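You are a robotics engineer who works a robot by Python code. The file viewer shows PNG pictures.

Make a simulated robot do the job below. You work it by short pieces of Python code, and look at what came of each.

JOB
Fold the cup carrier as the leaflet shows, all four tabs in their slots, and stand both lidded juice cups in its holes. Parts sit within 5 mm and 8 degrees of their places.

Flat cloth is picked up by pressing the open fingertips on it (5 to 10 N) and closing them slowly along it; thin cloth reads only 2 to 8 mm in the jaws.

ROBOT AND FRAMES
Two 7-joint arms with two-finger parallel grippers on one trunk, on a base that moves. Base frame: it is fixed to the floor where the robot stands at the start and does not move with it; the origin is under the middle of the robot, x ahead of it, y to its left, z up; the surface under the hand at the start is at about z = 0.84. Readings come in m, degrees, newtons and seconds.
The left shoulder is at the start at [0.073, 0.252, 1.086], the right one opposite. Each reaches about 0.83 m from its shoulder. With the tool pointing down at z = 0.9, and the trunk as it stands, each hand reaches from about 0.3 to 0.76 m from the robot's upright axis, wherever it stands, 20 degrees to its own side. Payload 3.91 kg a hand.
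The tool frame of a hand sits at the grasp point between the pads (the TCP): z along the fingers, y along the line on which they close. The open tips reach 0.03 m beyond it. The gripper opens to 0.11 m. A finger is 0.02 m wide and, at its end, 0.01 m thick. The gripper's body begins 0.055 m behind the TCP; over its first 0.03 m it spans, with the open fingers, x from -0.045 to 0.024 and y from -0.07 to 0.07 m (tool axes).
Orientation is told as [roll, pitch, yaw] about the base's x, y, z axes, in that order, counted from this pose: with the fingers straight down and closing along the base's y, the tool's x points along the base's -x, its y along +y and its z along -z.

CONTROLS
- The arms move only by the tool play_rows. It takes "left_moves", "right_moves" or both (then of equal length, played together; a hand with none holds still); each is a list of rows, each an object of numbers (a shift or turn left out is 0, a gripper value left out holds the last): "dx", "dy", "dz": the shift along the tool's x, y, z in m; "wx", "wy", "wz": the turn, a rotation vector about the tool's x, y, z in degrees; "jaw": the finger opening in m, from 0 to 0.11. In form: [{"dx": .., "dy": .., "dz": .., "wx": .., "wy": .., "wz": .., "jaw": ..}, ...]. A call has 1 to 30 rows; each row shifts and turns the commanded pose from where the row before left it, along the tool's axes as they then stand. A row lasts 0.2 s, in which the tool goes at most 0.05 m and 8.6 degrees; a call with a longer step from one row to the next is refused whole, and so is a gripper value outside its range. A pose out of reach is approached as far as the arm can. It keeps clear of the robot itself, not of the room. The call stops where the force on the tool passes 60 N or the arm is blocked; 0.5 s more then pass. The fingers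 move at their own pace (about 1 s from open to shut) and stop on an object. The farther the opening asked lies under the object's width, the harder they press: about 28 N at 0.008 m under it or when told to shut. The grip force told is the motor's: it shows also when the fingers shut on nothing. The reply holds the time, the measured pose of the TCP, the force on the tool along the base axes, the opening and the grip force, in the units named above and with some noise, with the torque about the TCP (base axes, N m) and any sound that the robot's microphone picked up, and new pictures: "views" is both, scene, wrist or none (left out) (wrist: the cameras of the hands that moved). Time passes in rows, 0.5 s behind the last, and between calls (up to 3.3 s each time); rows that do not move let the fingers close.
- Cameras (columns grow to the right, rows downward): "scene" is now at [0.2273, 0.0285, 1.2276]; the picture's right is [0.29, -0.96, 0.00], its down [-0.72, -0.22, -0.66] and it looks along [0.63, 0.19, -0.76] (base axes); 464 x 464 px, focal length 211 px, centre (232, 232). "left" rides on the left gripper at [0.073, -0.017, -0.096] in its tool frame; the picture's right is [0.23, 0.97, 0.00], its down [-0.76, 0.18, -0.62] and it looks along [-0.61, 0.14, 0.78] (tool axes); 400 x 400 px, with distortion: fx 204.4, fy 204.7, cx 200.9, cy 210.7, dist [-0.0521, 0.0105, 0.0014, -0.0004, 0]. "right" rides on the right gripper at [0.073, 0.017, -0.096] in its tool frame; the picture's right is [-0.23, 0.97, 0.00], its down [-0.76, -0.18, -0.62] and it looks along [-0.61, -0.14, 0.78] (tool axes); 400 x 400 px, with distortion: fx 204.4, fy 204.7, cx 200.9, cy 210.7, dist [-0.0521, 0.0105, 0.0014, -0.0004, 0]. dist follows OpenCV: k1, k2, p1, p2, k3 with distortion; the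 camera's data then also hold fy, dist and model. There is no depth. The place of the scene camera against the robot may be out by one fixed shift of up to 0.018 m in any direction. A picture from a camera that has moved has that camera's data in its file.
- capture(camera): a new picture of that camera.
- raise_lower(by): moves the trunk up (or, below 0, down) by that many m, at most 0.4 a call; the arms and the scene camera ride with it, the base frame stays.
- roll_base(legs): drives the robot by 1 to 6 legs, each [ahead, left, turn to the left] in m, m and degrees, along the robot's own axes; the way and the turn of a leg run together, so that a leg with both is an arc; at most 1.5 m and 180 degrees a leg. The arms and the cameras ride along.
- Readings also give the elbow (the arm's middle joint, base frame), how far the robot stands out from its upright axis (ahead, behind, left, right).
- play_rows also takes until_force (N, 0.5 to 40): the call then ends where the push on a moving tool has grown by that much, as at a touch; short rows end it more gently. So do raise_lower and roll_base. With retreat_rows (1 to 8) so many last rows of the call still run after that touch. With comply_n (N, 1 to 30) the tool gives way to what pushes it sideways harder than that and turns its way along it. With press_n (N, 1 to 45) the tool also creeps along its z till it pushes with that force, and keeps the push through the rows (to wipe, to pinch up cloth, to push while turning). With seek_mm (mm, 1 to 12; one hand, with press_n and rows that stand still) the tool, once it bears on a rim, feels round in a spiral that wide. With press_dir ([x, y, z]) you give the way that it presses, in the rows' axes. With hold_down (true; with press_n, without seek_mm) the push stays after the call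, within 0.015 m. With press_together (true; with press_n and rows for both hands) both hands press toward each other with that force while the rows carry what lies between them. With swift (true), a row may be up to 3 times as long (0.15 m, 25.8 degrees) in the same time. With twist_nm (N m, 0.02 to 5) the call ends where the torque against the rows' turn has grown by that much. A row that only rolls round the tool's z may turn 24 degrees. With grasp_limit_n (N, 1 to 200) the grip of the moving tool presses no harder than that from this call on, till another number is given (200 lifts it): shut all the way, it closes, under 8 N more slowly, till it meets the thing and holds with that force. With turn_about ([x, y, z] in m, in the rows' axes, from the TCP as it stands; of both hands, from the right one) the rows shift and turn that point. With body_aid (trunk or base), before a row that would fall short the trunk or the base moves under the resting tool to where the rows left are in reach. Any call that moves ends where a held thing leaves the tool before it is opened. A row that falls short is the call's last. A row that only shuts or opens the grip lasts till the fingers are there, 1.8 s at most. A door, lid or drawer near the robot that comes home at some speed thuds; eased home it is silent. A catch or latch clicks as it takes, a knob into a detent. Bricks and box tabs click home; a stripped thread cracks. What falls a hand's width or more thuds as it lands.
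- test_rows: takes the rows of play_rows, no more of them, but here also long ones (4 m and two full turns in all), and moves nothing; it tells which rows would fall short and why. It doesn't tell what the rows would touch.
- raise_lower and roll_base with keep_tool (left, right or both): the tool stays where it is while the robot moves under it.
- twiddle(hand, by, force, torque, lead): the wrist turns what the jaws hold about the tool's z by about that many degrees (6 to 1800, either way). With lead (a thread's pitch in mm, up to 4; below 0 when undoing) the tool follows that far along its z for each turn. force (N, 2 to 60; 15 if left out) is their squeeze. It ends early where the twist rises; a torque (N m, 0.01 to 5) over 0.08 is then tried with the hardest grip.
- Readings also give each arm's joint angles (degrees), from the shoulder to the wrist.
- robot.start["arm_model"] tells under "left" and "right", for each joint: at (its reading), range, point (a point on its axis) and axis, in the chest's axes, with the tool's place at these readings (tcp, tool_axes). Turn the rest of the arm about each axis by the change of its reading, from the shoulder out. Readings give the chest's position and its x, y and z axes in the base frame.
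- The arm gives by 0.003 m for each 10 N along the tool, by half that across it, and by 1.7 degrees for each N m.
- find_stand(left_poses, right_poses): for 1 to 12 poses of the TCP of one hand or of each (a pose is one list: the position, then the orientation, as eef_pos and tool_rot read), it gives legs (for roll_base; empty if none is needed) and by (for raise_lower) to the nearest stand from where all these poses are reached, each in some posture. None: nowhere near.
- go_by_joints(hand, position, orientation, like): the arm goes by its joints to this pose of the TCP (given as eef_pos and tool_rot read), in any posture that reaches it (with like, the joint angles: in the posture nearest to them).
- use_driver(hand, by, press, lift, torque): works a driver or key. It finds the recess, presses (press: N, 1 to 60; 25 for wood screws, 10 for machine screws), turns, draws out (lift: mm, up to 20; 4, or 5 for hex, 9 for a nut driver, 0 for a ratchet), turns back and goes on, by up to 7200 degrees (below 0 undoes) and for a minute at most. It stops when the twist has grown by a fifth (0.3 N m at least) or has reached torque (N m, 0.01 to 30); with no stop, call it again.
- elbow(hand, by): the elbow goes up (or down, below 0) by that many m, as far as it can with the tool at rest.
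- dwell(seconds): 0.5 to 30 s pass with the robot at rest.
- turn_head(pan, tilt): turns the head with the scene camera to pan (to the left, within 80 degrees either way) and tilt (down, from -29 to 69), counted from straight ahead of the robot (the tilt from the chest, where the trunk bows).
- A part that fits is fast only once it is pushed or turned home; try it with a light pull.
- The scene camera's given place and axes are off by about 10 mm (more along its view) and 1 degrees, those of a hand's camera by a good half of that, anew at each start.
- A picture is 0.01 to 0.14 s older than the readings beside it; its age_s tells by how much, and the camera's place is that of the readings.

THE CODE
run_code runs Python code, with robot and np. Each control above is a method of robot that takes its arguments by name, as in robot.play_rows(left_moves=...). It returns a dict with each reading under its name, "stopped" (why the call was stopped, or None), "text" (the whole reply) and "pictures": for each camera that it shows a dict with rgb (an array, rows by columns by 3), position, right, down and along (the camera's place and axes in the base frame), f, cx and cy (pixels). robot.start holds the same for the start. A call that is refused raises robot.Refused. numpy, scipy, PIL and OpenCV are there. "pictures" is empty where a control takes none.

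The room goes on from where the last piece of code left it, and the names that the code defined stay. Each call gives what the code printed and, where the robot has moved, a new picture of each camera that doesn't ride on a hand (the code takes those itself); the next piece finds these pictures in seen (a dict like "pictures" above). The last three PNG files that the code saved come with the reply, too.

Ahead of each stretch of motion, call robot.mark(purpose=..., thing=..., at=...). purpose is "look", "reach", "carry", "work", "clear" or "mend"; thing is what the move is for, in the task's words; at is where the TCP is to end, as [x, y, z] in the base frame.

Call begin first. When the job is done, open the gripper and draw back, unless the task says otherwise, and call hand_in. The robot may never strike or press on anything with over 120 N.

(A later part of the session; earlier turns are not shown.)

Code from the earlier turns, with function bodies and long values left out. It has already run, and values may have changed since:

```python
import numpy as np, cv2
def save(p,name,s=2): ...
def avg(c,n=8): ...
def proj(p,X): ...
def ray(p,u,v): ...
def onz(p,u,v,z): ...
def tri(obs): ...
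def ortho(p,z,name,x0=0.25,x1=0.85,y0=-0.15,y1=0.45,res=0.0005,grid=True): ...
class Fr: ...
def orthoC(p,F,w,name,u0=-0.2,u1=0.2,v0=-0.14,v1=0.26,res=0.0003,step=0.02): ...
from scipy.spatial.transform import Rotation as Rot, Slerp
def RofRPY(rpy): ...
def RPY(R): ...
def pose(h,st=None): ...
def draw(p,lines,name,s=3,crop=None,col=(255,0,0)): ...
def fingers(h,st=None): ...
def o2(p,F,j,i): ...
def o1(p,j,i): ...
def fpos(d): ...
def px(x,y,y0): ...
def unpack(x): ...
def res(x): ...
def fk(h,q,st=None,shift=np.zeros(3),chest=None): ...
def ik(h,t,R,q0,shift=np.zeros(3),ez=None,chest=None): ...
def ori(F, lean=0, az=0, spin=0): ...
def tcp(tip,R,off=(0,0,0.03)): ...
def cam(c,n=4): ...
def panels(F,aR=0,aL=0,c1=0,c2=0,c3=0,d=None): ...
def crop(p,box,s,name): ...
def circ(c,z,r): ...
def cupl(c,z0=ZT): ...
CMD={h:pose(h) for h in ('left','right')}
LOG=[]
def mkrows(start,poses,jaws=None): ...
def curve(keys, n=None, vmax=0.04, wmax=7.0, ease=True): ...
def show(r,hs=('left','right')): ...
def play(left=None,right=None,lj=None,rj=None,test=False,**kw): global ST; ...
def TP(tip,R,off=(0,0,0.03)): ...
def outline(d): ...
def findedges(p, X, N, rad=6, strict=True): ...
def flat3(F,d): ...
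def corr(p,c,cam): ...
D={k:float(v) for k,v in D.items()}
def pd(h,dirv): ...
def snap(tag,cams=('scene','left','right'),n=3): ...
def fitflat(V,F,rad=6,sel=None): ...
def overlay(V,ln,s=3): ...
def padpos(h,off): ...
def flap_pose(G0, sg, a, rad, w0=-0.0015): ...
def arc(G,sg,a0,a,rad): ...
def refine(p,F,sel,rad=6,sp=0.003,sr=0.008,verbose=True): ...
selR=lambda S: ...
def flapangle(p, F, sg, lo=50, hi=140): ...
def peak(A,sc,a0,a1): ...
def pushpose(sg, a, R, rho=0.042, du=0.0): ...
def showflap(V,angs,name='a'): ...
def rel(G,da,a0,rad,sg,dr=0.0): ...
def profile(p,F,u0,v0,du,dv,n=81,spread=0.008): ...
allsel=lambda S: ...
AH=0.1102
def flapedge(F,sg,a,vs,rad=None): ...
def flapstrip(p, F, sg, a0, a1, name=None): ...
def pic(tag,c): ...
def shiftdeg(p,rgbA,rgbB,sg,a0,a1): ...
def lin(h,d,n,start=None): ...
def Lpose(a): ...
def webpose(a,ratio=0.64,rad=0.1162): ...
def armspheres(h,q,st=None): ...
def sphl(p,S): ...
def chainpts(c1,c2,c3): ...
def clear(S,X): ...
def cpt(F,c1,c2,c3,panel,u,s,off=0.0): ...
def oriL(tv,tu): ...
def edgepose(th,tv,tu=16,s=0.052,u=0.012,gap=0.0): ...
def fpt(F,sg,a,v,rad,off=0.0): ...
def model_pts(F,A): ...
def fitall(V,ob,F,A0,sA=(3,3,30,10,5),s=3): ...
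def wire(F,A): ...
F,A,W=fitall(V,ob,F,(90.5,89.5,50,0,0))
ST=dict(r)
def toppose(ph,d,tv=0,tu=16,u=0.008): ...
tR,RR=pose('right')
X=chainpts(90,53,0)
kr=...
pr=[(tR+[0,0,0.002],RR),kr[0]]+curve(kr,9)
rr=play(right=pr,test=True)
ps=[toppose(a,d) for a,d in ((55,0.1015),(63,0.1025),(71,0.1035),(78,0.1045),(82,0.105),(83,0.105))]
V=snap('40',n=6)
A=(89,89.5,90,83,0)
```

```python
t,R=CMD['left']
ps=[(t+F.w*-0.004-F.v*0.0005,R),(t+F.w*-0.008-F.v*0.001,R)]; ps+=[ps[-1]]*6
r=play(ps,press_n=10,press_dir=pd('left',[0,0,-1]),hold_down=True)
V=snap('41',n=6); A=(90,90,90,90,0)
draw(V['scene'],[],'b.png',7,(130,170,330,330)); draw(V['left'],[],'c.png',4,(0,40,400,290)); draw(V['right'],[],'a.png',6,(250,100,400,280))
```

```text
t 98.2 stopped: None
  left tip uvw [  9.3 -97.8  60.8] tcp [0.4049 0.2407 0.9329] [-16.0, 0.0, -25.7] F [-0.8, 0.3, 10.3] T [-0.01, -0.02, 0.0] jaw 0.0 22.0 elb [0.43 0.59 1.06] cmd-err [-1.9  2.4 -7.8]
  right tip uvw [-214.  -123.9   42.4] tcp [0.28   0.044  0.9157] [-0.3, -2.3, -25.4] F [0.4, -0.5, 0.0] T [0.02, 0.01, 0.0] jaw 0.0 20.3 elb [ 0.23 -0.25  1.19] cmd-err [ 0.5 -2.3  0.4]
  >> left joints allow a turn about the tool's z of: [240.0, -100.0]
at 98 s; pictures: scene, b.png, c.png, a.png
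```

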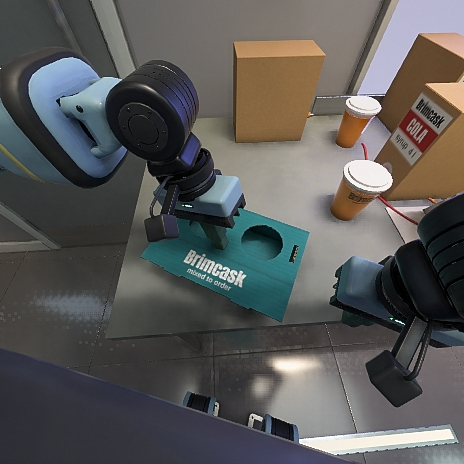

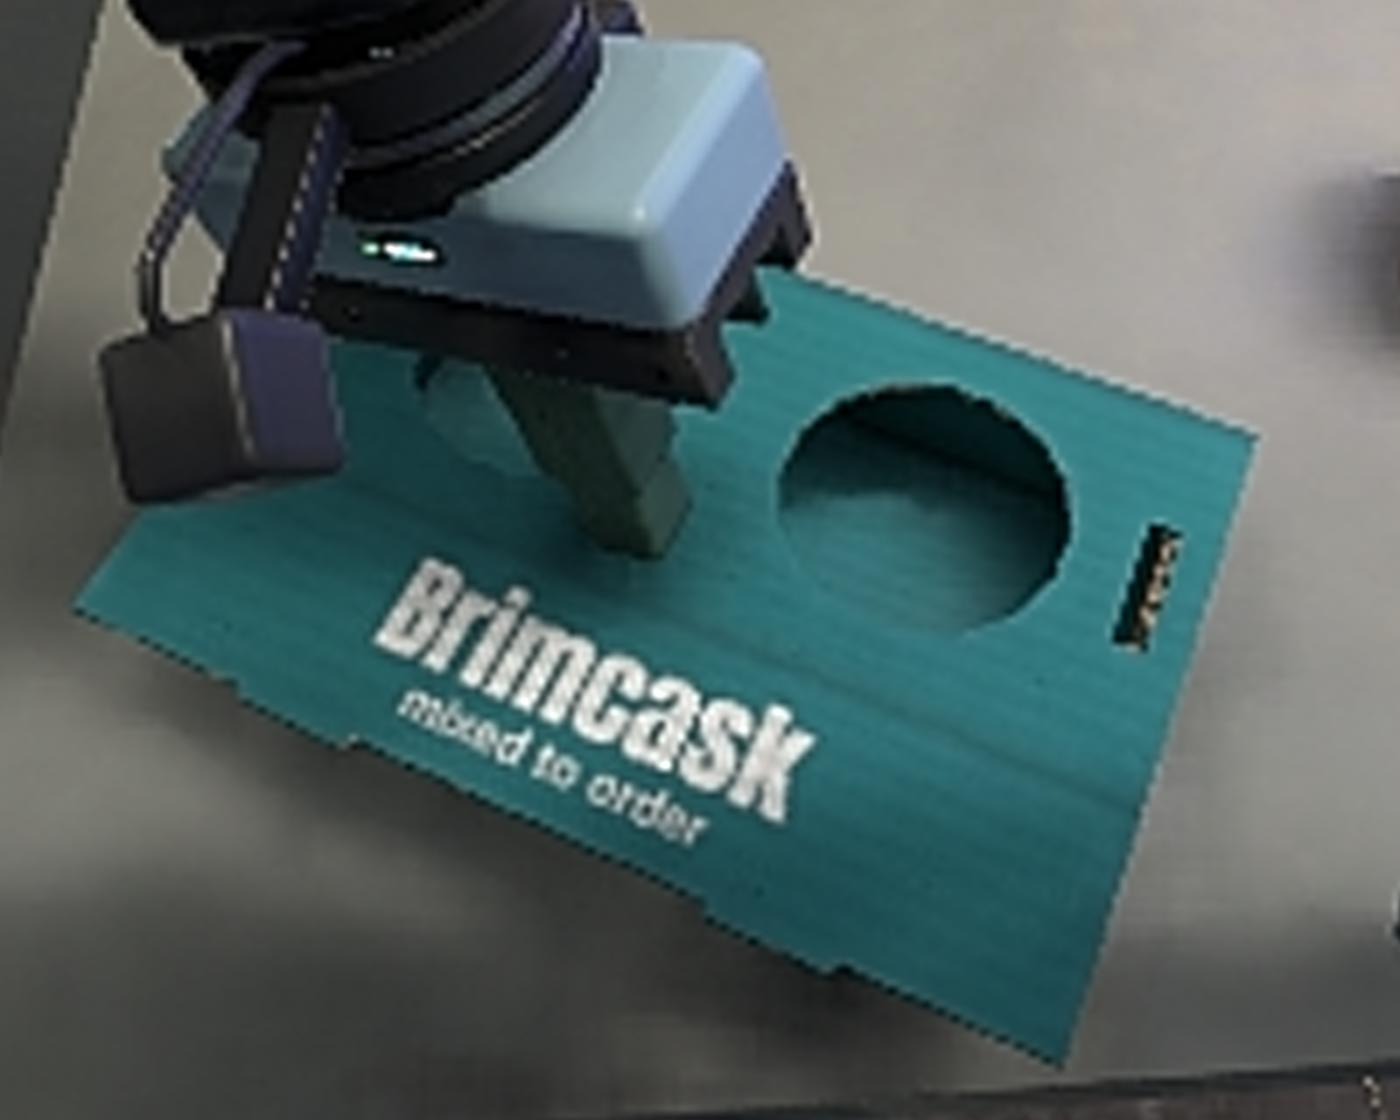

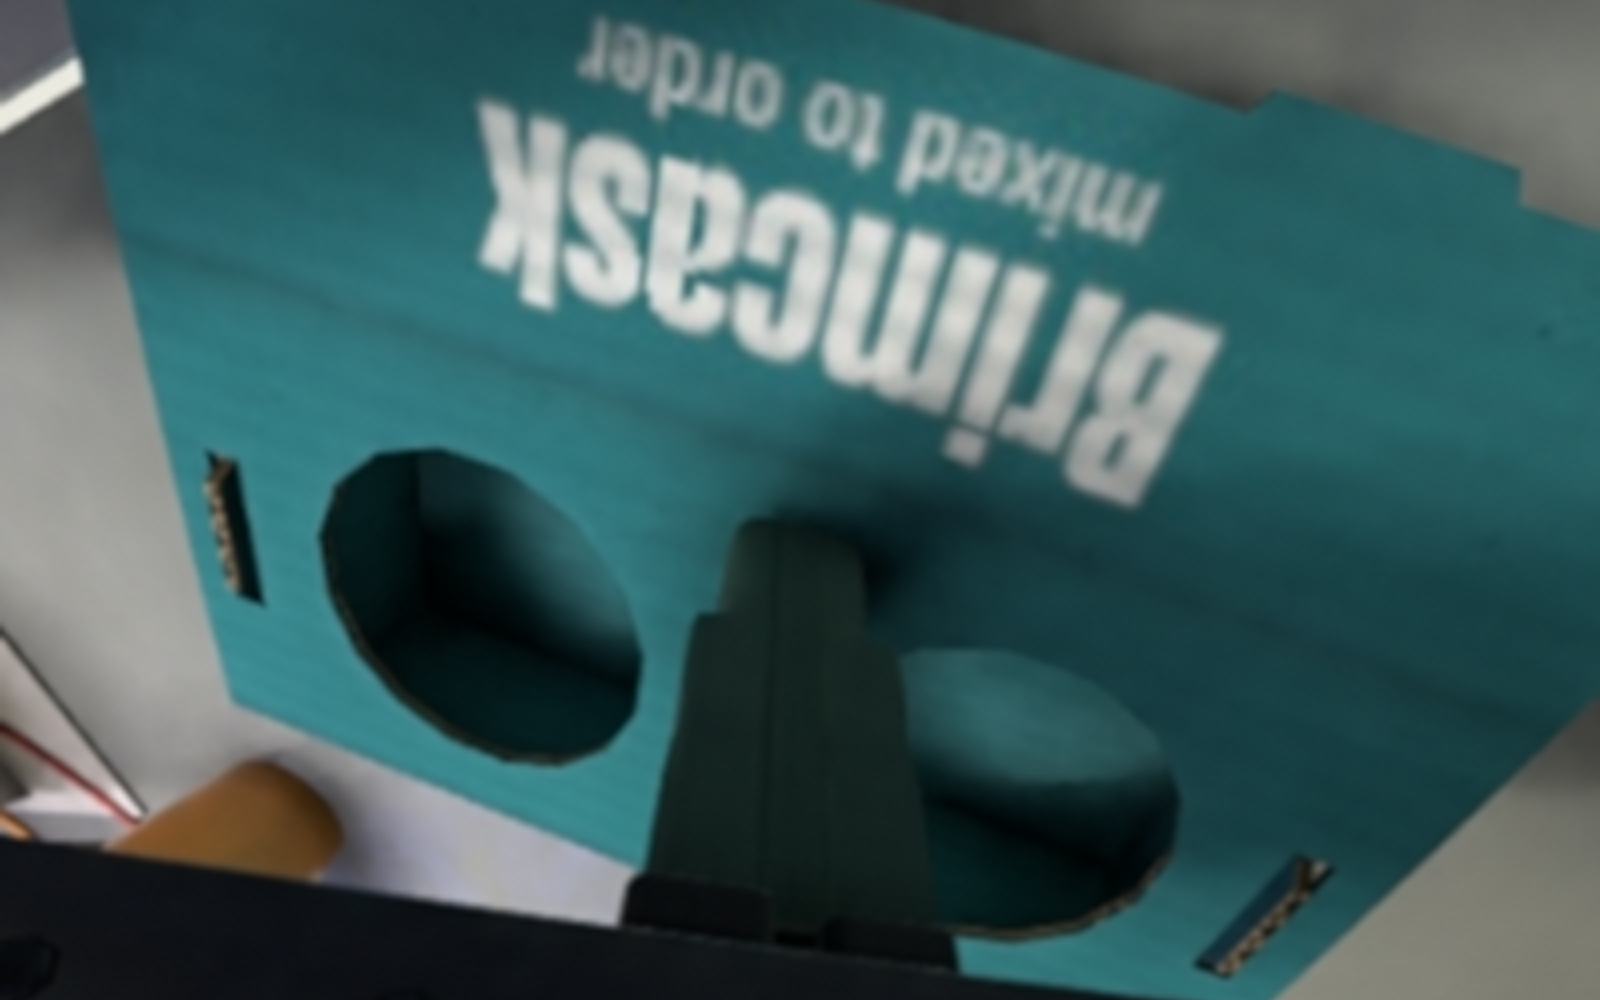

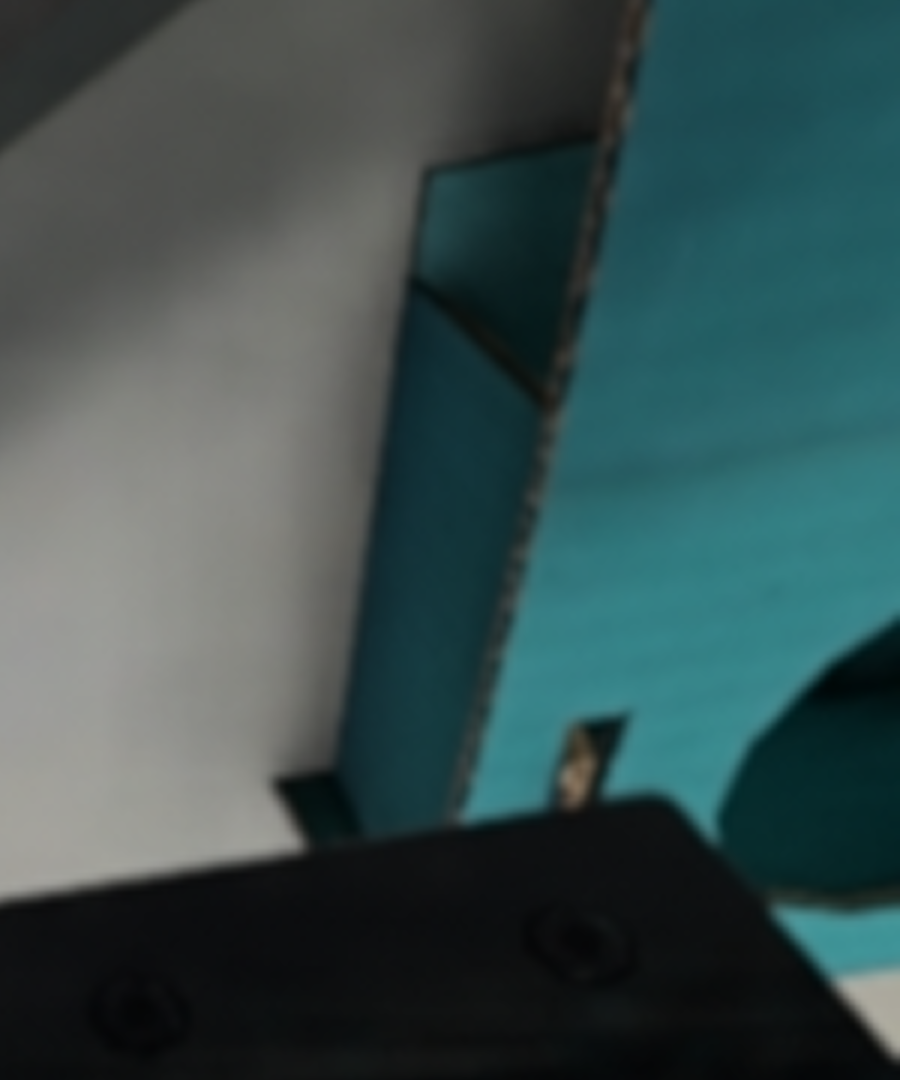

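```python
print(LOG[-1]['text']); print([k for k in LOG[-1]])
def mp_top(F,A):
    M=model_pts0(F,A); c=A[2:]
    for n,(p_,u,s_) in dict(oedL=('front',D['b'],D['fw']),oedR=('front',-D['b'],D['fw']),oc3R=('front',-D['b'],0),oc3L=('front',D['b'],0),oc2R=('top',-D['b'],-0.0015),oc2L=('top',D['b'],-0.0015),ohR=('top',-D['hu'],D['t']/2),ohL=('top',D['hu'],D['t']/2),osR=('top',-AH,D['t']/2),osL=('top',AH,D['t']/2)).items(): M[n]=cpt(F,*c,p_,u,s_,0.0015)
    return M
if 'model_pts0' not in globals(): model_pts0=model_pts
model_pts=mp_top
def z(x,y,s,x0,y0): return ((x/s+x0)*3,(y/s+y0)*3)
ob={'scene':dict(oedL=z(72,606,7,130,170),oedR=z(1062,1062,7,130,170),oc2R=z(1260,436,7,130,170),oc3R=z(1140,812,7,130,170),ohR=z(925,508,7,130,170),osR=z(1147,588,7,130,170)),
    'left':dict(oc3R=z(120,240,4,0,40),oc2R=z(232,702,4,0,40),osR=z(231,531,4,0,40),osL=z(1265,914,4,0,40)),
    'right':dict(flR=z(428,174,6,250,100),oc3R=z(552,488,6,250,100))}
F,A,W=fitall(V,ob,F,(90,90,90,90,0),sA=(1,1,2,2,5))
draw(W['scene'],wire(F,A),'a.png',5,(110,170,330,330)); draw(W['left'],wire(F,A)+fingers('left'),'b.png',3); show(ST)
```

```text
time: 98.2
left_eef_pos: [0.4049, 0.2407, 0.9329]
left_tool_rot: [-16.0, 0.0, -25.7]
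left_force: [-0.8, 0.3, 10.3]
left_mean force: [-0.29, -0.04, 3.23]
left_still pressing with: 10
left_torque: [-0.01, -0.02, 0.0]
left_gripper_width: 0.0
left_grip_force: 22.0
left_joint angles: [113.9, 42.9, -76.9, 125.1, 96.1, -84.6, 71.1]
left_elbow: [0.4344, 0.594, 1.0649]
right_eef_pos: [0.28, 0.044, 0.9157]
right_tool_rot: [-0.3, -2.3, -25.4]
right_force: [0.4, -0.5, 0.0]
right_mean force: [0.25, -0.07, -0.07]
right_torque: [0.02, 0.01, 0.0]
right_gripper_width: 0.0
right_grip_force: 20.3
right_joint angles: [142.4, 32.0, -107.0, 137.7, -83.1, 74.3, -67.4]
right_elbow: [0.2303, -0.2461, 1.1913]
left joints allow a turn about the tool's z of: [240.0, -100.0]
trunk travel left (down, up): [-0.353, 0.161]
robot x, y, heading: [-0.0075, 0.2389, -14.8]
stands out: [0.455, 0.306, 0.527, 0.474]
chest position: [0.0457, 0.223, 1.0977]
chest axes: [[0.8315, -0.2221, -0.5091], [0.2581, 0.9661, 0.0001], [0.4919, -0.1315, 0.8607]]
head pan, tilt: [14.0, 56.0]
['stopped', 'text', 'time', 'left_eef_pos', 'left_tool_rot', 'left_force', 'left_mean force', 'left_still pressing with', 'left_torque', 'left_gripper_width', 'left_grip_force', 'left_joint angles', 'left_elbow', 'right_eef_pos', 'right_tool_rot', 'right_force', 'right_mean force', 'right_torque', 'right_gripper_width', 'right_grip_force', 'right_joint angles', 'right_elbow', "left joints allow a turn about the tool's z of", 'trunk travel left (down, up)', 'robot x, y, heading', 'stands out', 'chest position', 'chest axes', 'head pan, tilt', 'pictures']
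shift [ 1.5 -6.8  0. ] ang -25.67 A [90.  90.  90.1 90.8 -1.5] rms 0.69
t 98.2 stopped: None
  left tip uvw [  7.8 -91.   60.8] tcp [0.4049 0.2407 0.9329] [-16.0, 0.0, -25.7] F [-0.8, 0.3, 10.3] T [-0.01, -0.02, 0.0] jaw 0.0 22.0 elb [0.43 0.59 1.06] cmd-err [0. 0. 0.]
  right tip uvw [-215.4 -117.1   42.4] tcp [0.28   0.044  0.9157] [-0.3, -2.3, -25.4] F [0.4, -0.5, 0.0] T [0.02, 0.01, 0.0] jaw 0.0 20.3 elb [ 0.23 -0.25  1.19] cmd-err [ 0.5 -2.3  0.4]
  >> left joints allow a turn about the tool's z of: [240.0, -100.0]
at 98 s; pictures: a.png, b.png
```

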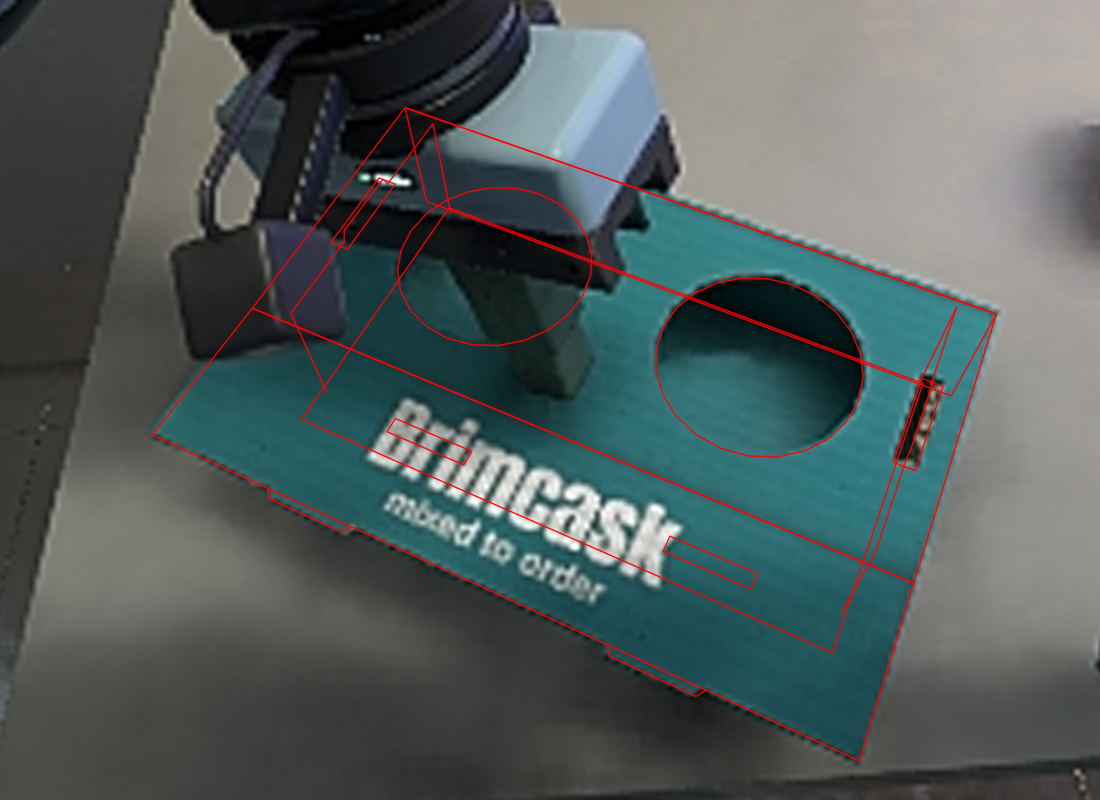

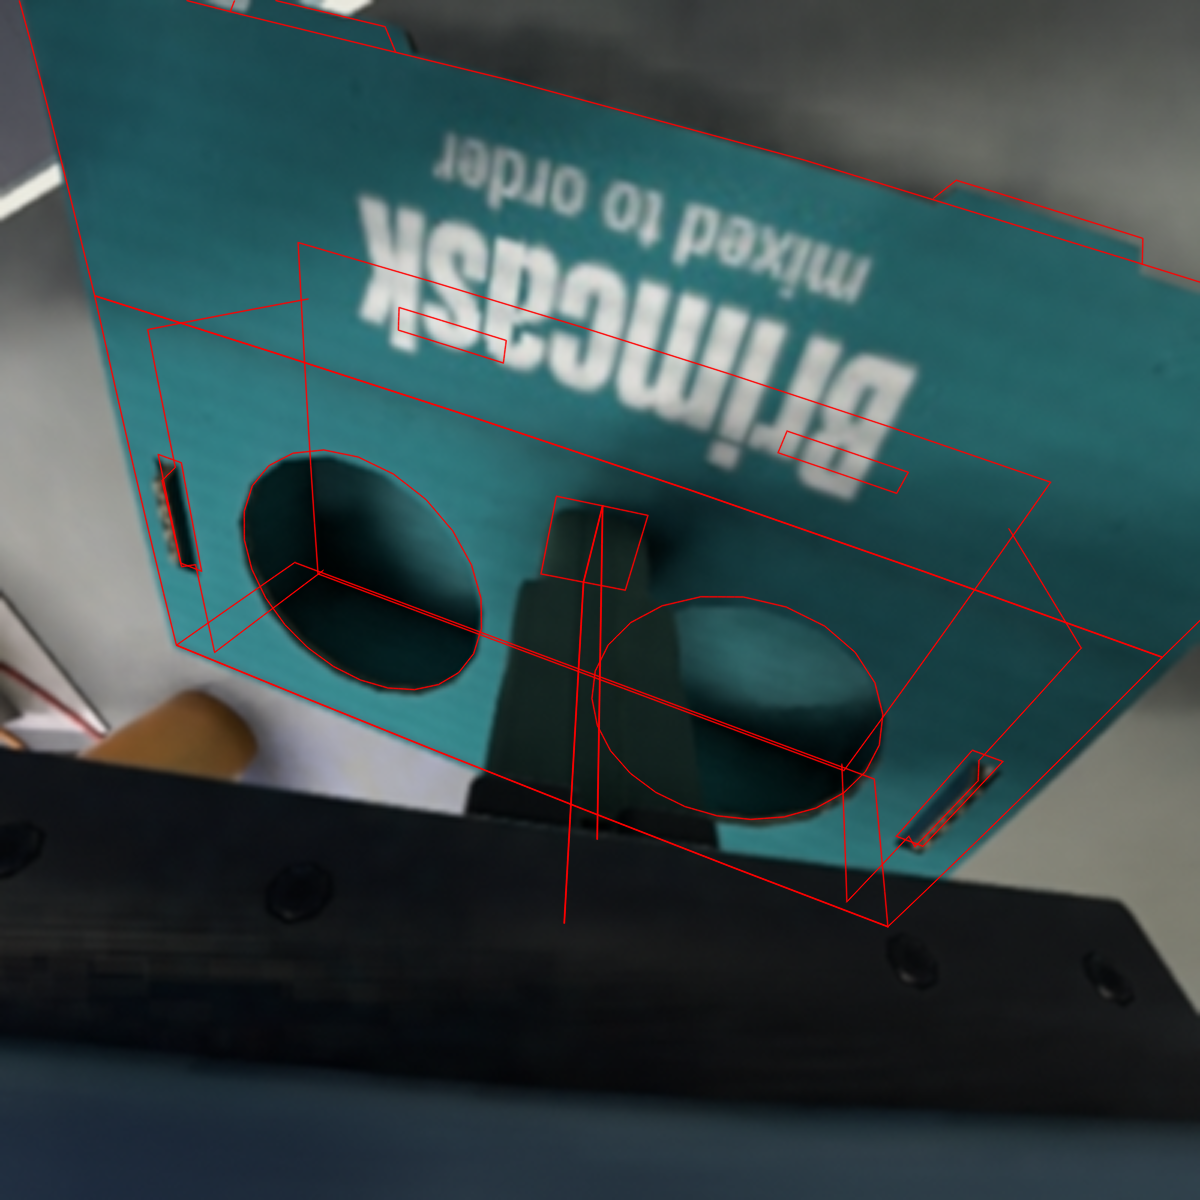

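```python
ks=set()
for l in LOG: ks|=set(l.keys())
print(sorted(ks)); print([ (l['time'],x) for l in LOG for x in l['text'].split('\n') if any(w in x.lower() for w in ('click','sound','thud','hear'))])
RF=lambda tv,tu: Rot.from_rotvec(-F.u*np.radians(tv)).as_matrix()@ori(F,tu,-90)
qL=np.array(ST['left_joint angles']); SL=armspheres('left',qL)
def hclear(S1,S2): return round(min(np.linalg.norm(a-b)-r1-r2 for a,r1 in S1 for b,r2 in S2)*1000)
kb=TP(F(0.012,-0.004,0.0595),oriL(0,16),(0,0.01,0.03)); qLb=ik('left',*kb,qL)[0]; SLb=armspheres('left',qLb)
q=np.array(ST['right_joint angles'])
for u in (-0.02,-0.05,-0.095):
  for n,(v,w,tv) in dict(top=(-0.1,0.0595,0),w0=(-0.15,0.0595,0),w45=(-0.145,0.03,5),w90=(-0.12,0.012,10)).items():
    k=TP(F(u,v,w),RF(tv,20),(0,-0.01,0.03)); q,e_,pts=ik('right',*k,q,ez=1.15); S=armspheres('right',q)
    print(u,n,np.round(q),round(e_,1),'gap to left now',hclear(S,SL),'left at back',hclear(S,SLb))
```

```text
['chest axes', 'chest position', 'head pan, tilt', "left joints allow a turn about the tool's z of", 'left_eef_pos', 'left_elbow', 'left_force', 'left_grip_force', 'left_gripper_width', 'left_joint angles', 'left_mean force', 'left_still pressing with', 'left_tool_rot', 'left_torque', 'pictures', "right joints allow a turn about the tool's z of", 'right_eef_pos', 'right_elbow', 'right_force', 'right_grip_force', 'right_gripper_width', 'right_joint angles', 'right_mean force', 'right_still pressing with', 'right_tool_rot', 'right_torque', 'robot x, y, heading', 'stands out', 'stopped', 'stopped in row 10 (left hand)', 'stopped in row 13 (right hand)', 'stopped in row 7 (left hand)', 'stopped in row 9 (left hand)', 'stopped in row 9 (right hand)', 'text', 'time', 'trunk travel left (down, up)']
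[]
-0.02 top [132.  12. -96. 114. -89.  63. -66.] 0.0 gap to left now -32 left at back -1
-0.02 w0 [132.   9. -94. 121. -93.  65. -56.] 0.0 gap to left now 1 left at back 35
-0.02 w45 [ 132.    7. -100.  122. -101.   64.  -51.] 0.0 gap to left now 11 left at back 47
-0.02 w90 [ 133.    7. -104.  121. -108.   63.  -50.] 0.0 gap to left now 13 left at back 45
-0.05 top [132.  17. -96. 120. -90.  64. -66.] 0.0 gap to left now -4 left at back 24
-0.05 w0 [132.  14. -94. 126. -93.  65. -55.] 0.0 gap to left now 24 left at back 51
-0.05 w45 [ 132.   12. -100.  128. -103.   64.  -50.] 0.0 gap to left now 33 left at back 63
-0.05 w90 [ 133.   11. -105.  127. -109.   63.  -50.] 0.0 gap to left now 29 left at back 62
-0.095 top [133.  25. -97. 127. -90.  64. -67.] 0.0 gap to left now 40 left at back 66
-0.095 w0 [132.  22. -95. 134. -94.  65. -56.] 0.0 gap to left now 58 left at back 85
-0.095 w45 [ 133.   20. -101.  135. -104.   64.  -50.] 0.0 gap to left now 64 left at back 96
-0.095 w90 [ 133.   19. -106.  134. -111.   64.  -50.] 0.0 gap to left now 62 left at back 95
at 98 s; pictures: none, as the robot has not moved
```

```python
C3=np.array([-0.1093,0.0582])
def wallpose(b,x,lift=0.0,tv=0,u=-0.068,tu=20):
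    R=RF(tv,tu); b=np.radians(b); c=C3+x*np.array([-np.cos(b),-np.sin(b)])+0.0015*np.array([-np.sin(b),np.cos(b)])+[0,lift]
    return TP(F(u,*c),R,(-0.01,-0.01,0.03))
CMD['right']=pose('right')
kt=wallpose(0,0.015,0.0015)
kr=[CMD['right'],TP(F(-0.18,-0.128,0.078),RF(1,6)),TP(F(-0.09,-0.133,0.08),RF(0,17)),(kt[0]+[0,0,0.004],kt[1])]
pr=curve(kr,8)
print(np.round([F.inv(t+R@[0,0,0.03])*1000 for t,R in pr]))
kb=TP(F(-0.005,-0.0065,0.061),oriL(10,16),(0.01,0.01,0.03)); SLb=armspheres('left',ik('left',*kb,qL)[0])
q=np.array(ST['right_joint angles'])
for k in pr[-3:]+[kt,wallpose(0,0.042),wallpose(45,0.042,0,4),wallpose(90,0.044,0.004,8)]:
    q,e_,pts=ik('right',*k,q,ez=1.17); S=armspheres('right',q); print(np.round(q),round(e_,1),hclear(S,SL),hclear(S,SLb))
rr=play(right=pr+[kt,wallpose(0,0.042),wallpose(45,0.042,0,4),wallpose(90,0.044,0.004,8)],test=True)
```

```text
[[-207. -120.   55.]
 [-189. -126.   75.]
 [-167. -130.   78.]
 [-139. -132.   79.]
 [-110. -132.   80.]
 [ -83. -133.   79.]
 [ -66. -134.   72.]
 [ -59. -134.   69.]]
[136.  22. -95. 129. -87.  66. -61.] 0.0 45 47
[136.  19. -96. 128. -89.  63. -59.] 0.0 32 35
[136.  18. -97. 127. -90.  62. -59.] 0.0 27 30
[136.  18. -98. 127. -91.  61. -59.] 0.0 27 30
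[136.  16. -97. 130. -93.  62. -52.] 0.0 44 47
[ 136.   14. -103.  131. -102.   60.  -49.] 0.0 46 53
[ 137.   14. -107.  129. -106.   59.  -50.] 0.0 38 45
every row is in reach
at 98 s; pictures: scene
```

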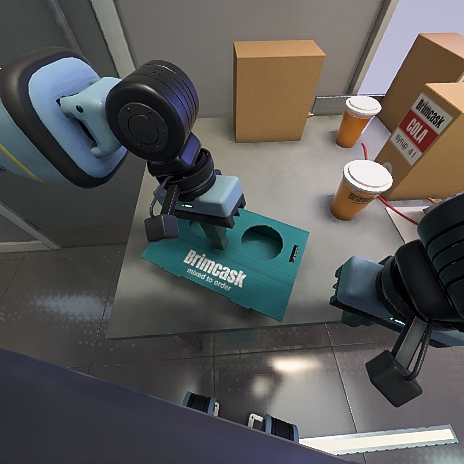

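```python
import inspect
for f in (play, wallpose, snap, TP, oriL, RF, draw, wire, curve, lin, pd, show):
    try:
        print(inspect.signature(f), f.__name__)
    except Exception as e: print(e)
V=snap('s5a',('scene','left','right'),2)
print(V.keys())
for h in ('left','right'):
    t,R=pose(h); print(h,t.round(4),RPY(R), 'CMD',CMD[h][0].round(4))
print([ (F.inv(t+R@np.array([0,0,0.03]))*1000).round(1) for t,R in pr], (F.inv(kt[0]+kt[1]@np.array([0,0,0.03]))*1000).round(1))
```

```text
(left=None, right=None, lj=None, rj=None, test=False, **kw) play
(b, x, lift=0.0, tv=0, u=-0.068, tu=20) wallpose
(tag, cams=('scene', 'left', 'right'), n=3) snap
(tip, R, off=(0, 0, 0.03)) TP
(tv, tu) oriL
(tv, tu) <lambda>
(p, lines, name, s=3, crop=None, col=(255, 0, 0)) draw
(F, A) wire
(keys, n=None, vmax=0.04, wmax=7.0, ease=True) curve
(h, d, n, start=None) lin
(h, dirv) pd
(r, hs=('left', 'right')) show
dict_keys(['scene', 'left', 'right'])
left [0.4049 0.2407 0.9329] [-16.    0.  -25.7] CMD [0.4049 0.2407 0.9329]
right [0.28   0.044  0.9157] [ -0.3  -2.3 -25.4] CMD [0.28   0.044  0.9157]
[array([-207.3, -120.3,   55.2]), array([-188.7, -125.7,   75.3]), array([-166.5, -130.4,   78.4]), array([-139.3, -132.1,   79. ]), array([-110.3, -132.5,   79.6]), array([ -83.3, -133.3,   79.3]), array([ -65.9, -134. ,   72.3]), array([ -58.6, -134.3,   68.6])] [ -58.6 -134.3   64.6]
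at 98 s; pictures: none, as the robot has not moved
```

```python
from PIL import Image
for k in ('scene','left','right'):
    im=Image.fromarray(np.asarray(V[k]['rgb']).astype(np.uint8)); im=im.resize((im.width*2,im.height*2),Image.LANCZOS); im.save(f'/tmp/cur_{k}.png')
for b in (0,30,60,76,91):
    t,R=wallpose(b,0.042,0,8*min(1,b/76)); print(b,(F.inv(t+R@np.array([0,0,0.03]))*1000).round(1),RPY(R))
print(C3)
```

```text
0 [ -58.6 -161.3   63.1] [ 20.       0.     -25.6732]
30 [ -58.6 -156.6   41.4] [ 20.      -3.1579 -25.6732]
60 [ -58.6 -141.9   24.9] [ 20.      -6.3158 -25.6732]
76 [ -58.6 -131.3   19.8] [ 20.      -8.     -25.6732]
91 [ -58.6 -120.4   18.2] [ 20.      -8.     -25.6732]
[-0.1093  0.0582]
at 98 s; pictures: cur_scene.png, cur_left.png, cur_right.png
```

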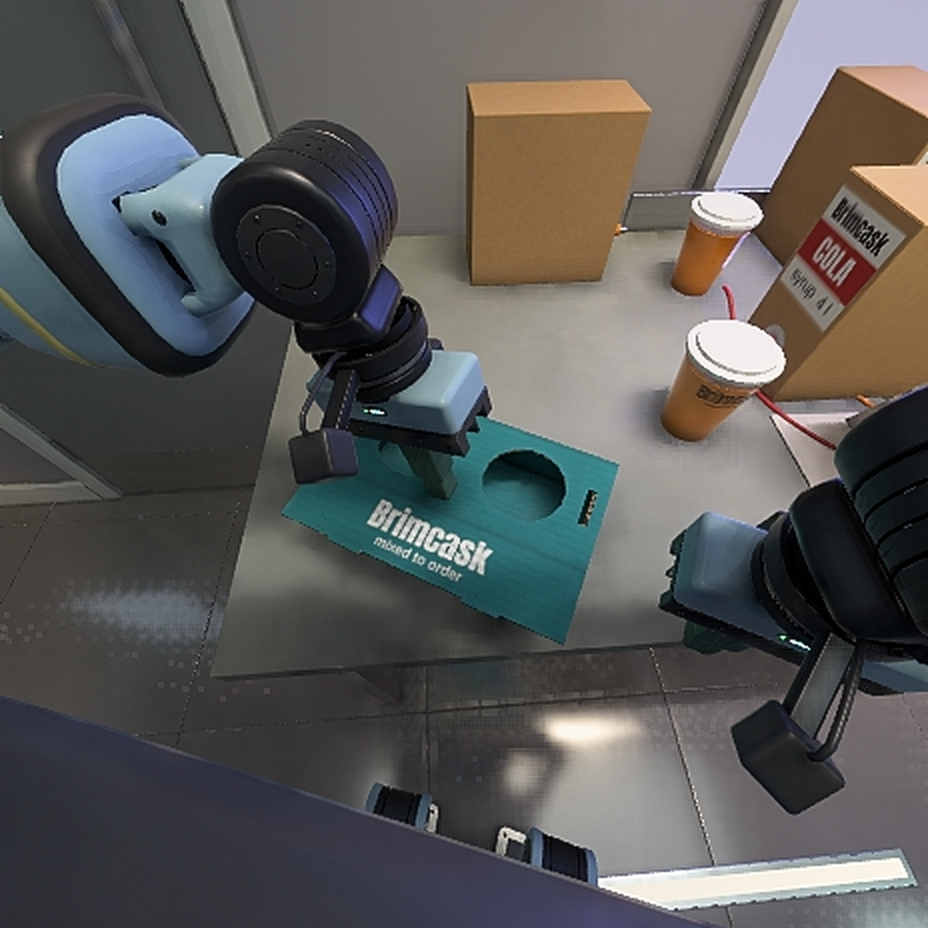

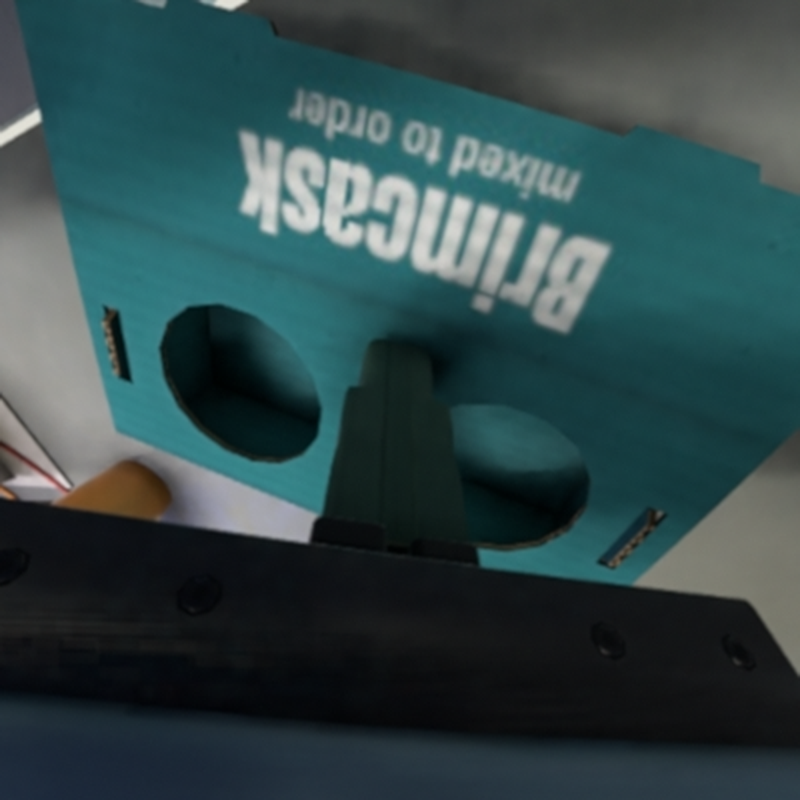

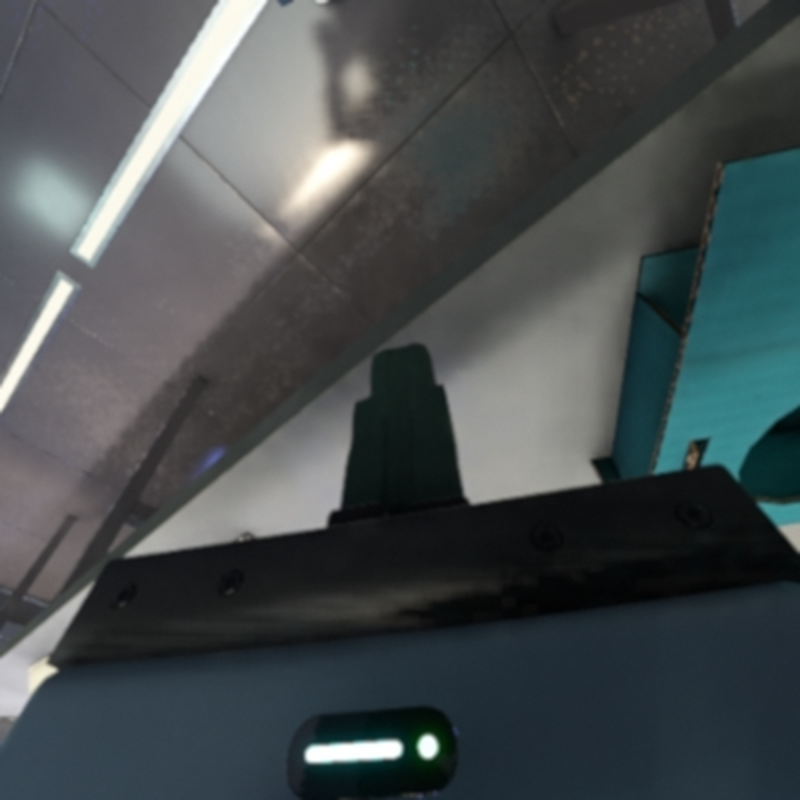

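```python
robot.mark(purpose='reach',thing='front wall of the cup carrier',at=[float(x) for x in kt[0]])
r=play(right=pr+[kt],rj=0.0)
show(r); print(r['text'][:1200])
V=snap('s5b',('scene','left','right'),2)
for k in ('left','right'):
    im=Image.fromarray(np.asarray(V[k]['rgb']).astype(np.uint8)); im=im.resize((im.width*2,im.height*2),Image.LANCZOS); im.save(f'/tmp/cur_{k}.png')
for h in ('left','right'):
    t,R=pose(h); print(h,(F.inv(t+R@np.array([0,0,0.03]))*1000).round(1))
```

```text
t 100.3 stopped: None
  left tip uvw [  7.8 -91.   60.8] tcp [0.4049 0.2407 0.9329] [-16.0, 0.0, -25.7] F [-0.3, -0.1, 9.3] T [0.01, 0.0, 0.03] jaw 0.0 22.0 elb [0.43 0.59 1.06] cmd-err [0. 0. 0.]
  right tip uvw [ -57.4 -133.    64. ] tcp [0.3309 0.1834 0.9355] [19.9, 0.3, -25.7] F [-0.3, 0.0, 0.5] T [-0.01, -0.01, 0.01] jaw 0.0 20.3 elb [ 0.28 -0.17  1.18] cmd-err [ 1.9  0.5 -0.6]
  >> right joints allow a turn about the tool's z of: [230.0, -110.0]
t 100.3 stopped: None
  left tip uvw [  7.8 -91.   60.8] tcp [0.4049 0.2407 0.9329] [-16.0, 0.0, -25.7] F [-0.3, -0.1, 9.3] T [0.01, 0.0, 0.03] jaw 0.0 22.0 elb [0.43 0.59 1.06] cmd-err [0. 0. 0.]
  right tip uvw [ -57.4 -133.    64. ] tcp [0.3309 0.1834 0.9355] [19.9, 0.3, -25.7] F [-0.3, 0.0, 0.5] T [-0.01, -0.01, 0.01] jaw 0.0 20.3 elb [ 0.28 -0.17  1.18] cmd-err [ 1.9  0.5 -0.6]
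  >> right joints allow a turn about the tool's z of: [230.0, -110.0]
time: 100.3
left_eef_pos: [0.4049, 0.2407, 0.9329]
left_tool_rot: [-16.0, 0.0, -25.7]
left_force: [-0.3, -0.1, 9.3]
left_still pressing with: 10
left_torque: [0.01, 0.0, 0.03]
left_gripper_width: 0.0
left_grip_force: 22.0
left_joint angles: [114.0, 42.9, -76.8, 125.1, 96.1, -84.7, 71.1]
left_elbow: [0.4344, 0.594, 1.0649]
right_eef_pos: [0.3309, 0.1834, 0.9355]
right_tool_rot: [19.9, 0.3, -25.7]
right_force: [-0.3, 0.0, 0.5]
right_torque: [-0.01, -0.01, 0.01]
right_gripper_width: 0.0
right_grip_force: 20.3
right_joint angles: [138.1, 17.6, -100.0, 126.3, -89.0, 59.0, -59.4]
right_elbow: [0.2803, -0.1735, 1.1814]
right joints allow a turn about the tool's z of: [230.0, -110.0]
trunk travel left (down, up): [-0.353, 0.161]
robot x, y, heading: [-0.0074, 0.2389, -14.8]
stands out: [0.455, 0.306, 0.527, 0.392]
chest position: [0.0459, 0.223, 1.0972]
chest axes: [[0.8312, -0.2221, -0.5097], [0.2582, 0.9661, 0.0001], [0.4924, -0.1317, 0.8604]]
head pan, tilt: [14.0, 56.0]
left [  7.8 -91.   60.8]
right [ -57.4 -133.    64. ]
at 100 s; pictures: scene, cur_left.png, cur_right.png
```

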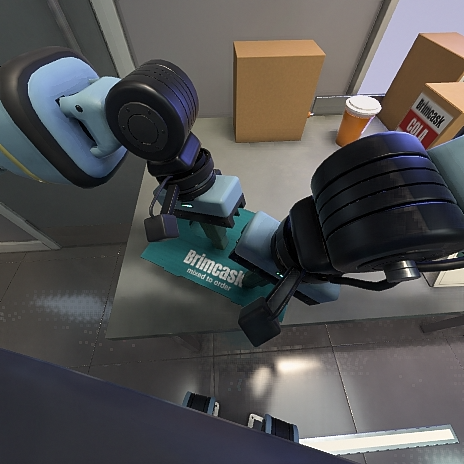

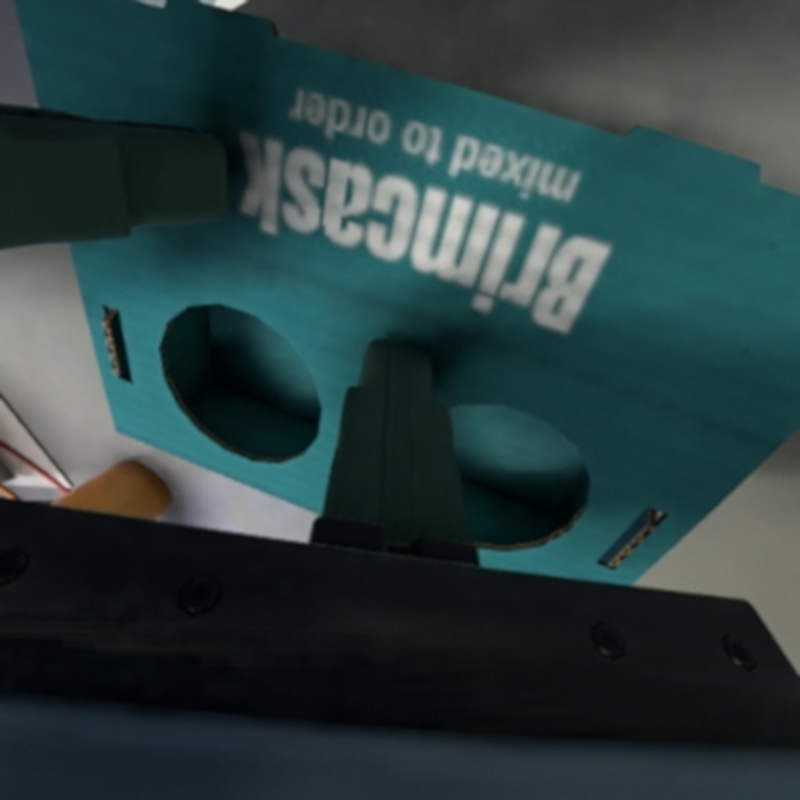

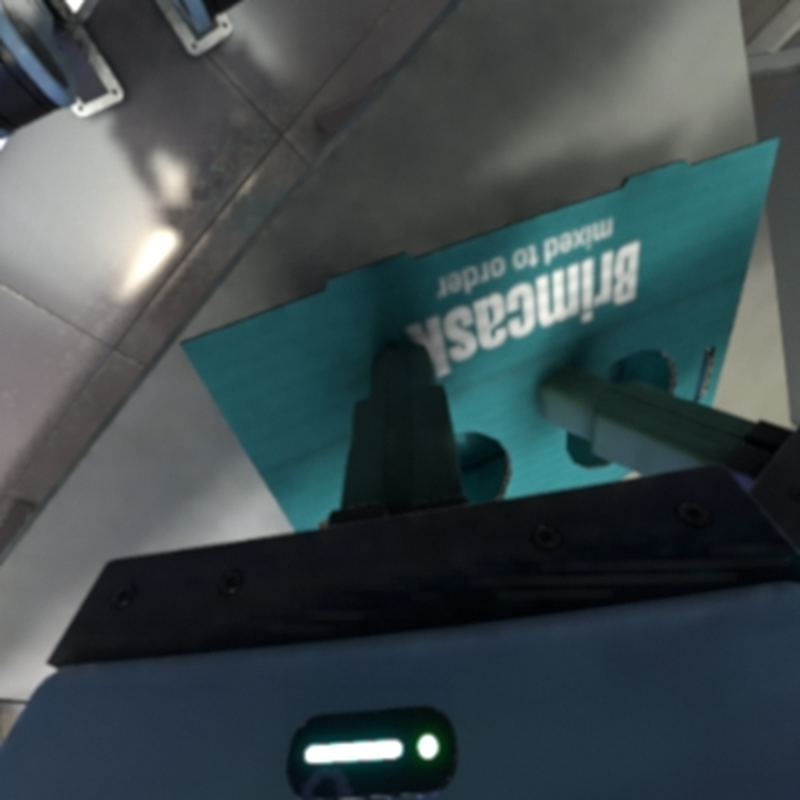

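```python
t,R=pose('left')
CMD['left']=(t-np.array([0,0,0.004]),R)
up=np.array([0,0,1.0])
k1=(t+up*0.008,R)
k2=((t+kb[0])/2+up*0.014,oriL(5,16))
k3=(kb[0]+up*0.008,kb[1])
k4=(kb[0]+up*0.001,kb[1])
rows=[(t+up*0.003,R)]+curve([k1,k2,k3,k4],n=6)
print([(F.inv(a+b@np.array([0,0,0.03]))*1000).round(1) for a,b in rows])
print(play(left=rows,test=True))
```

```text
[array([  7.8, -91. ,  63.8]), array([  5.2, -79.9,  71.9]), array([ -0.1, -57.6,  76.1]), array([ -5.8, -33.8,  76.9]), array([-12.6,  -6. ,  75.6]), array([-14.6,   2.9,  73.4]), array([-14.6,   2.9,  66.5])]
every row is in reach
{'stopped': None, 'text': 'every row is in reach', 'every row is in reach': '', 'pictures': {}}
at 100 s; pictures: scene
```

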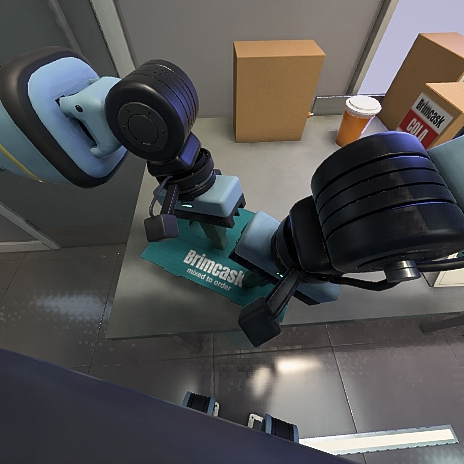

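```python
rows=[(t+up*0.007,R)]+curve([k1,k2,k3,k4],n=6)
robot.mark(purpose='work',thing='back edge of the cup carrier (hold it down)',at=[float(x) for x in kb[0]])
r=play(left=rows,lj=0.0)
show(r)
r=play(left=[k4]*4,lj=0.0,press_n=12,press_dir=pd('left',np.array([0,0,-1.0])),hold_down=True)
show(r)
print([l for l in r['text'].split('\n') if 'sound' in l or 'press' in l or 'click' in l])
V=snap('s5c',('scene','left','right'),2)
for k in ('left','right'):
    im=Image.fromarray(np.asarray(V[k]['rgb']).astype(np.uint8)); im=im.resize((im.width*2,im.height*2),Image.LANCZOS); im.save(f'/tmp/cur_{k}.png')
```

```text
t 102.7 stopped: None
  left tip uvw [-16.6   2.6  68.2] tcp [0.4744 0.1803 0.9399] [-16.2, -9.5, -25.8] F [0.4, -0.5, -0.1] T [-0.02, 0.0, 0.01] jaw 0.0 21.9 elb [0.45 0.54 1.06] cmd-err [-0.8 -1.7  1.7]
  right tip uvw [ -57.2 -132.6   63.8] tcp [0.3313 0.1834 0.9353] [19.9, 0.2, -25.7] F [0.4, 0.9, 0.9] T [0.0, -0.02, -0.01] jaw 0.0 20.3 elb [ 0.28 -0.18  1.18] cmd-err [ 2.3  0.5 -0.8]
  >> left joints allow a turn about the tool's z of: [230.0, -110.0]
t 102.7 stopped: None
  left tip uvw [-16.6   2.6  68.2] tcp [0.4744 0.1803 0.9399] [-16.2, -9.5, -25.8] F [0.4, -0.5, -0.1] T [-0.02, 0.0, 0.01] jaw 0.0 21.9 elb [0.45 0.54 1.06] cmd-err [-0.8 -1.7  1.7]
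  right tip uvw [ -57.2 -132.6   63.8] tcp [0.3313 0.1834 0.9353] [19.9, 0.2, -25.7] F [0.4, 0.9, 0.9] T [0.0, -0.02, -0.01] jaw 0.0 20.3 elb [ 0.28 -0.18  1.18] cmd-err [ 2.3  0.5 -0.8]
  >> left joints allow a turn about the tool's z of: [230.0, -110.0]
t 103.7 stopped: None
  left tip uvw [-14.9   2.   61.5] tcp [0.4745 0.1822 0.9332] [-16.3, -9.8, -25.8] F [-0.7, 1.2, 12.2] T [0.04, 0.06, 0.0] jaw 0.0 22.0 elb [0.45 0.54 1.06] cmd-err [-0.7  0.2 -5. ]
  right tip uvw [ -57.4 -133.    63.6] tcp [0.3308 0.1834 0.9351] [19.9, 0.2, -25.7] F [-0.5, -0.5, -0.9] T [0.0, -0.01, 0.01] jaw 0.0 20.3 elb [ 0.28 -0.18  1.18] cmd-err [ 1.8  0.5 -1. ]
  >> left joints allow a turn about the tool's z of: [230.0, -110.0]
t 103.7 stopped: None
  left tip uvw [-14.9   2.   61.5] tcp [0.4745 0.1822 0.9332] [-16.3, -9.8, -25.8] F [-0.7, 1.2, 12.2] T [0.04, 0.06, 0.0] jaw 0.0 22.0 elb [0.45 0.54 1.06] cmd-err [0. 0. 0.]
  right tip uvw [ -57.4 -133.    63.6] tcp [0.3308 0.1834 0.9351] [19.9, 0.2, -25.7] F [-0.5, -0.5, -0.9] T [0.0, -0.01, 0.01] jaw 0.0 20.3 elb [ 0.28 -0.18  1.18] cmd-err [ 1.8  0.5 -1. ]
  >> left joints allow a turn about the tool's z of: [230.0, -110.0]
['left_still pressing with: 12']
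at 104 s; pictures: scene, cur_left.png, cur_right.png
```

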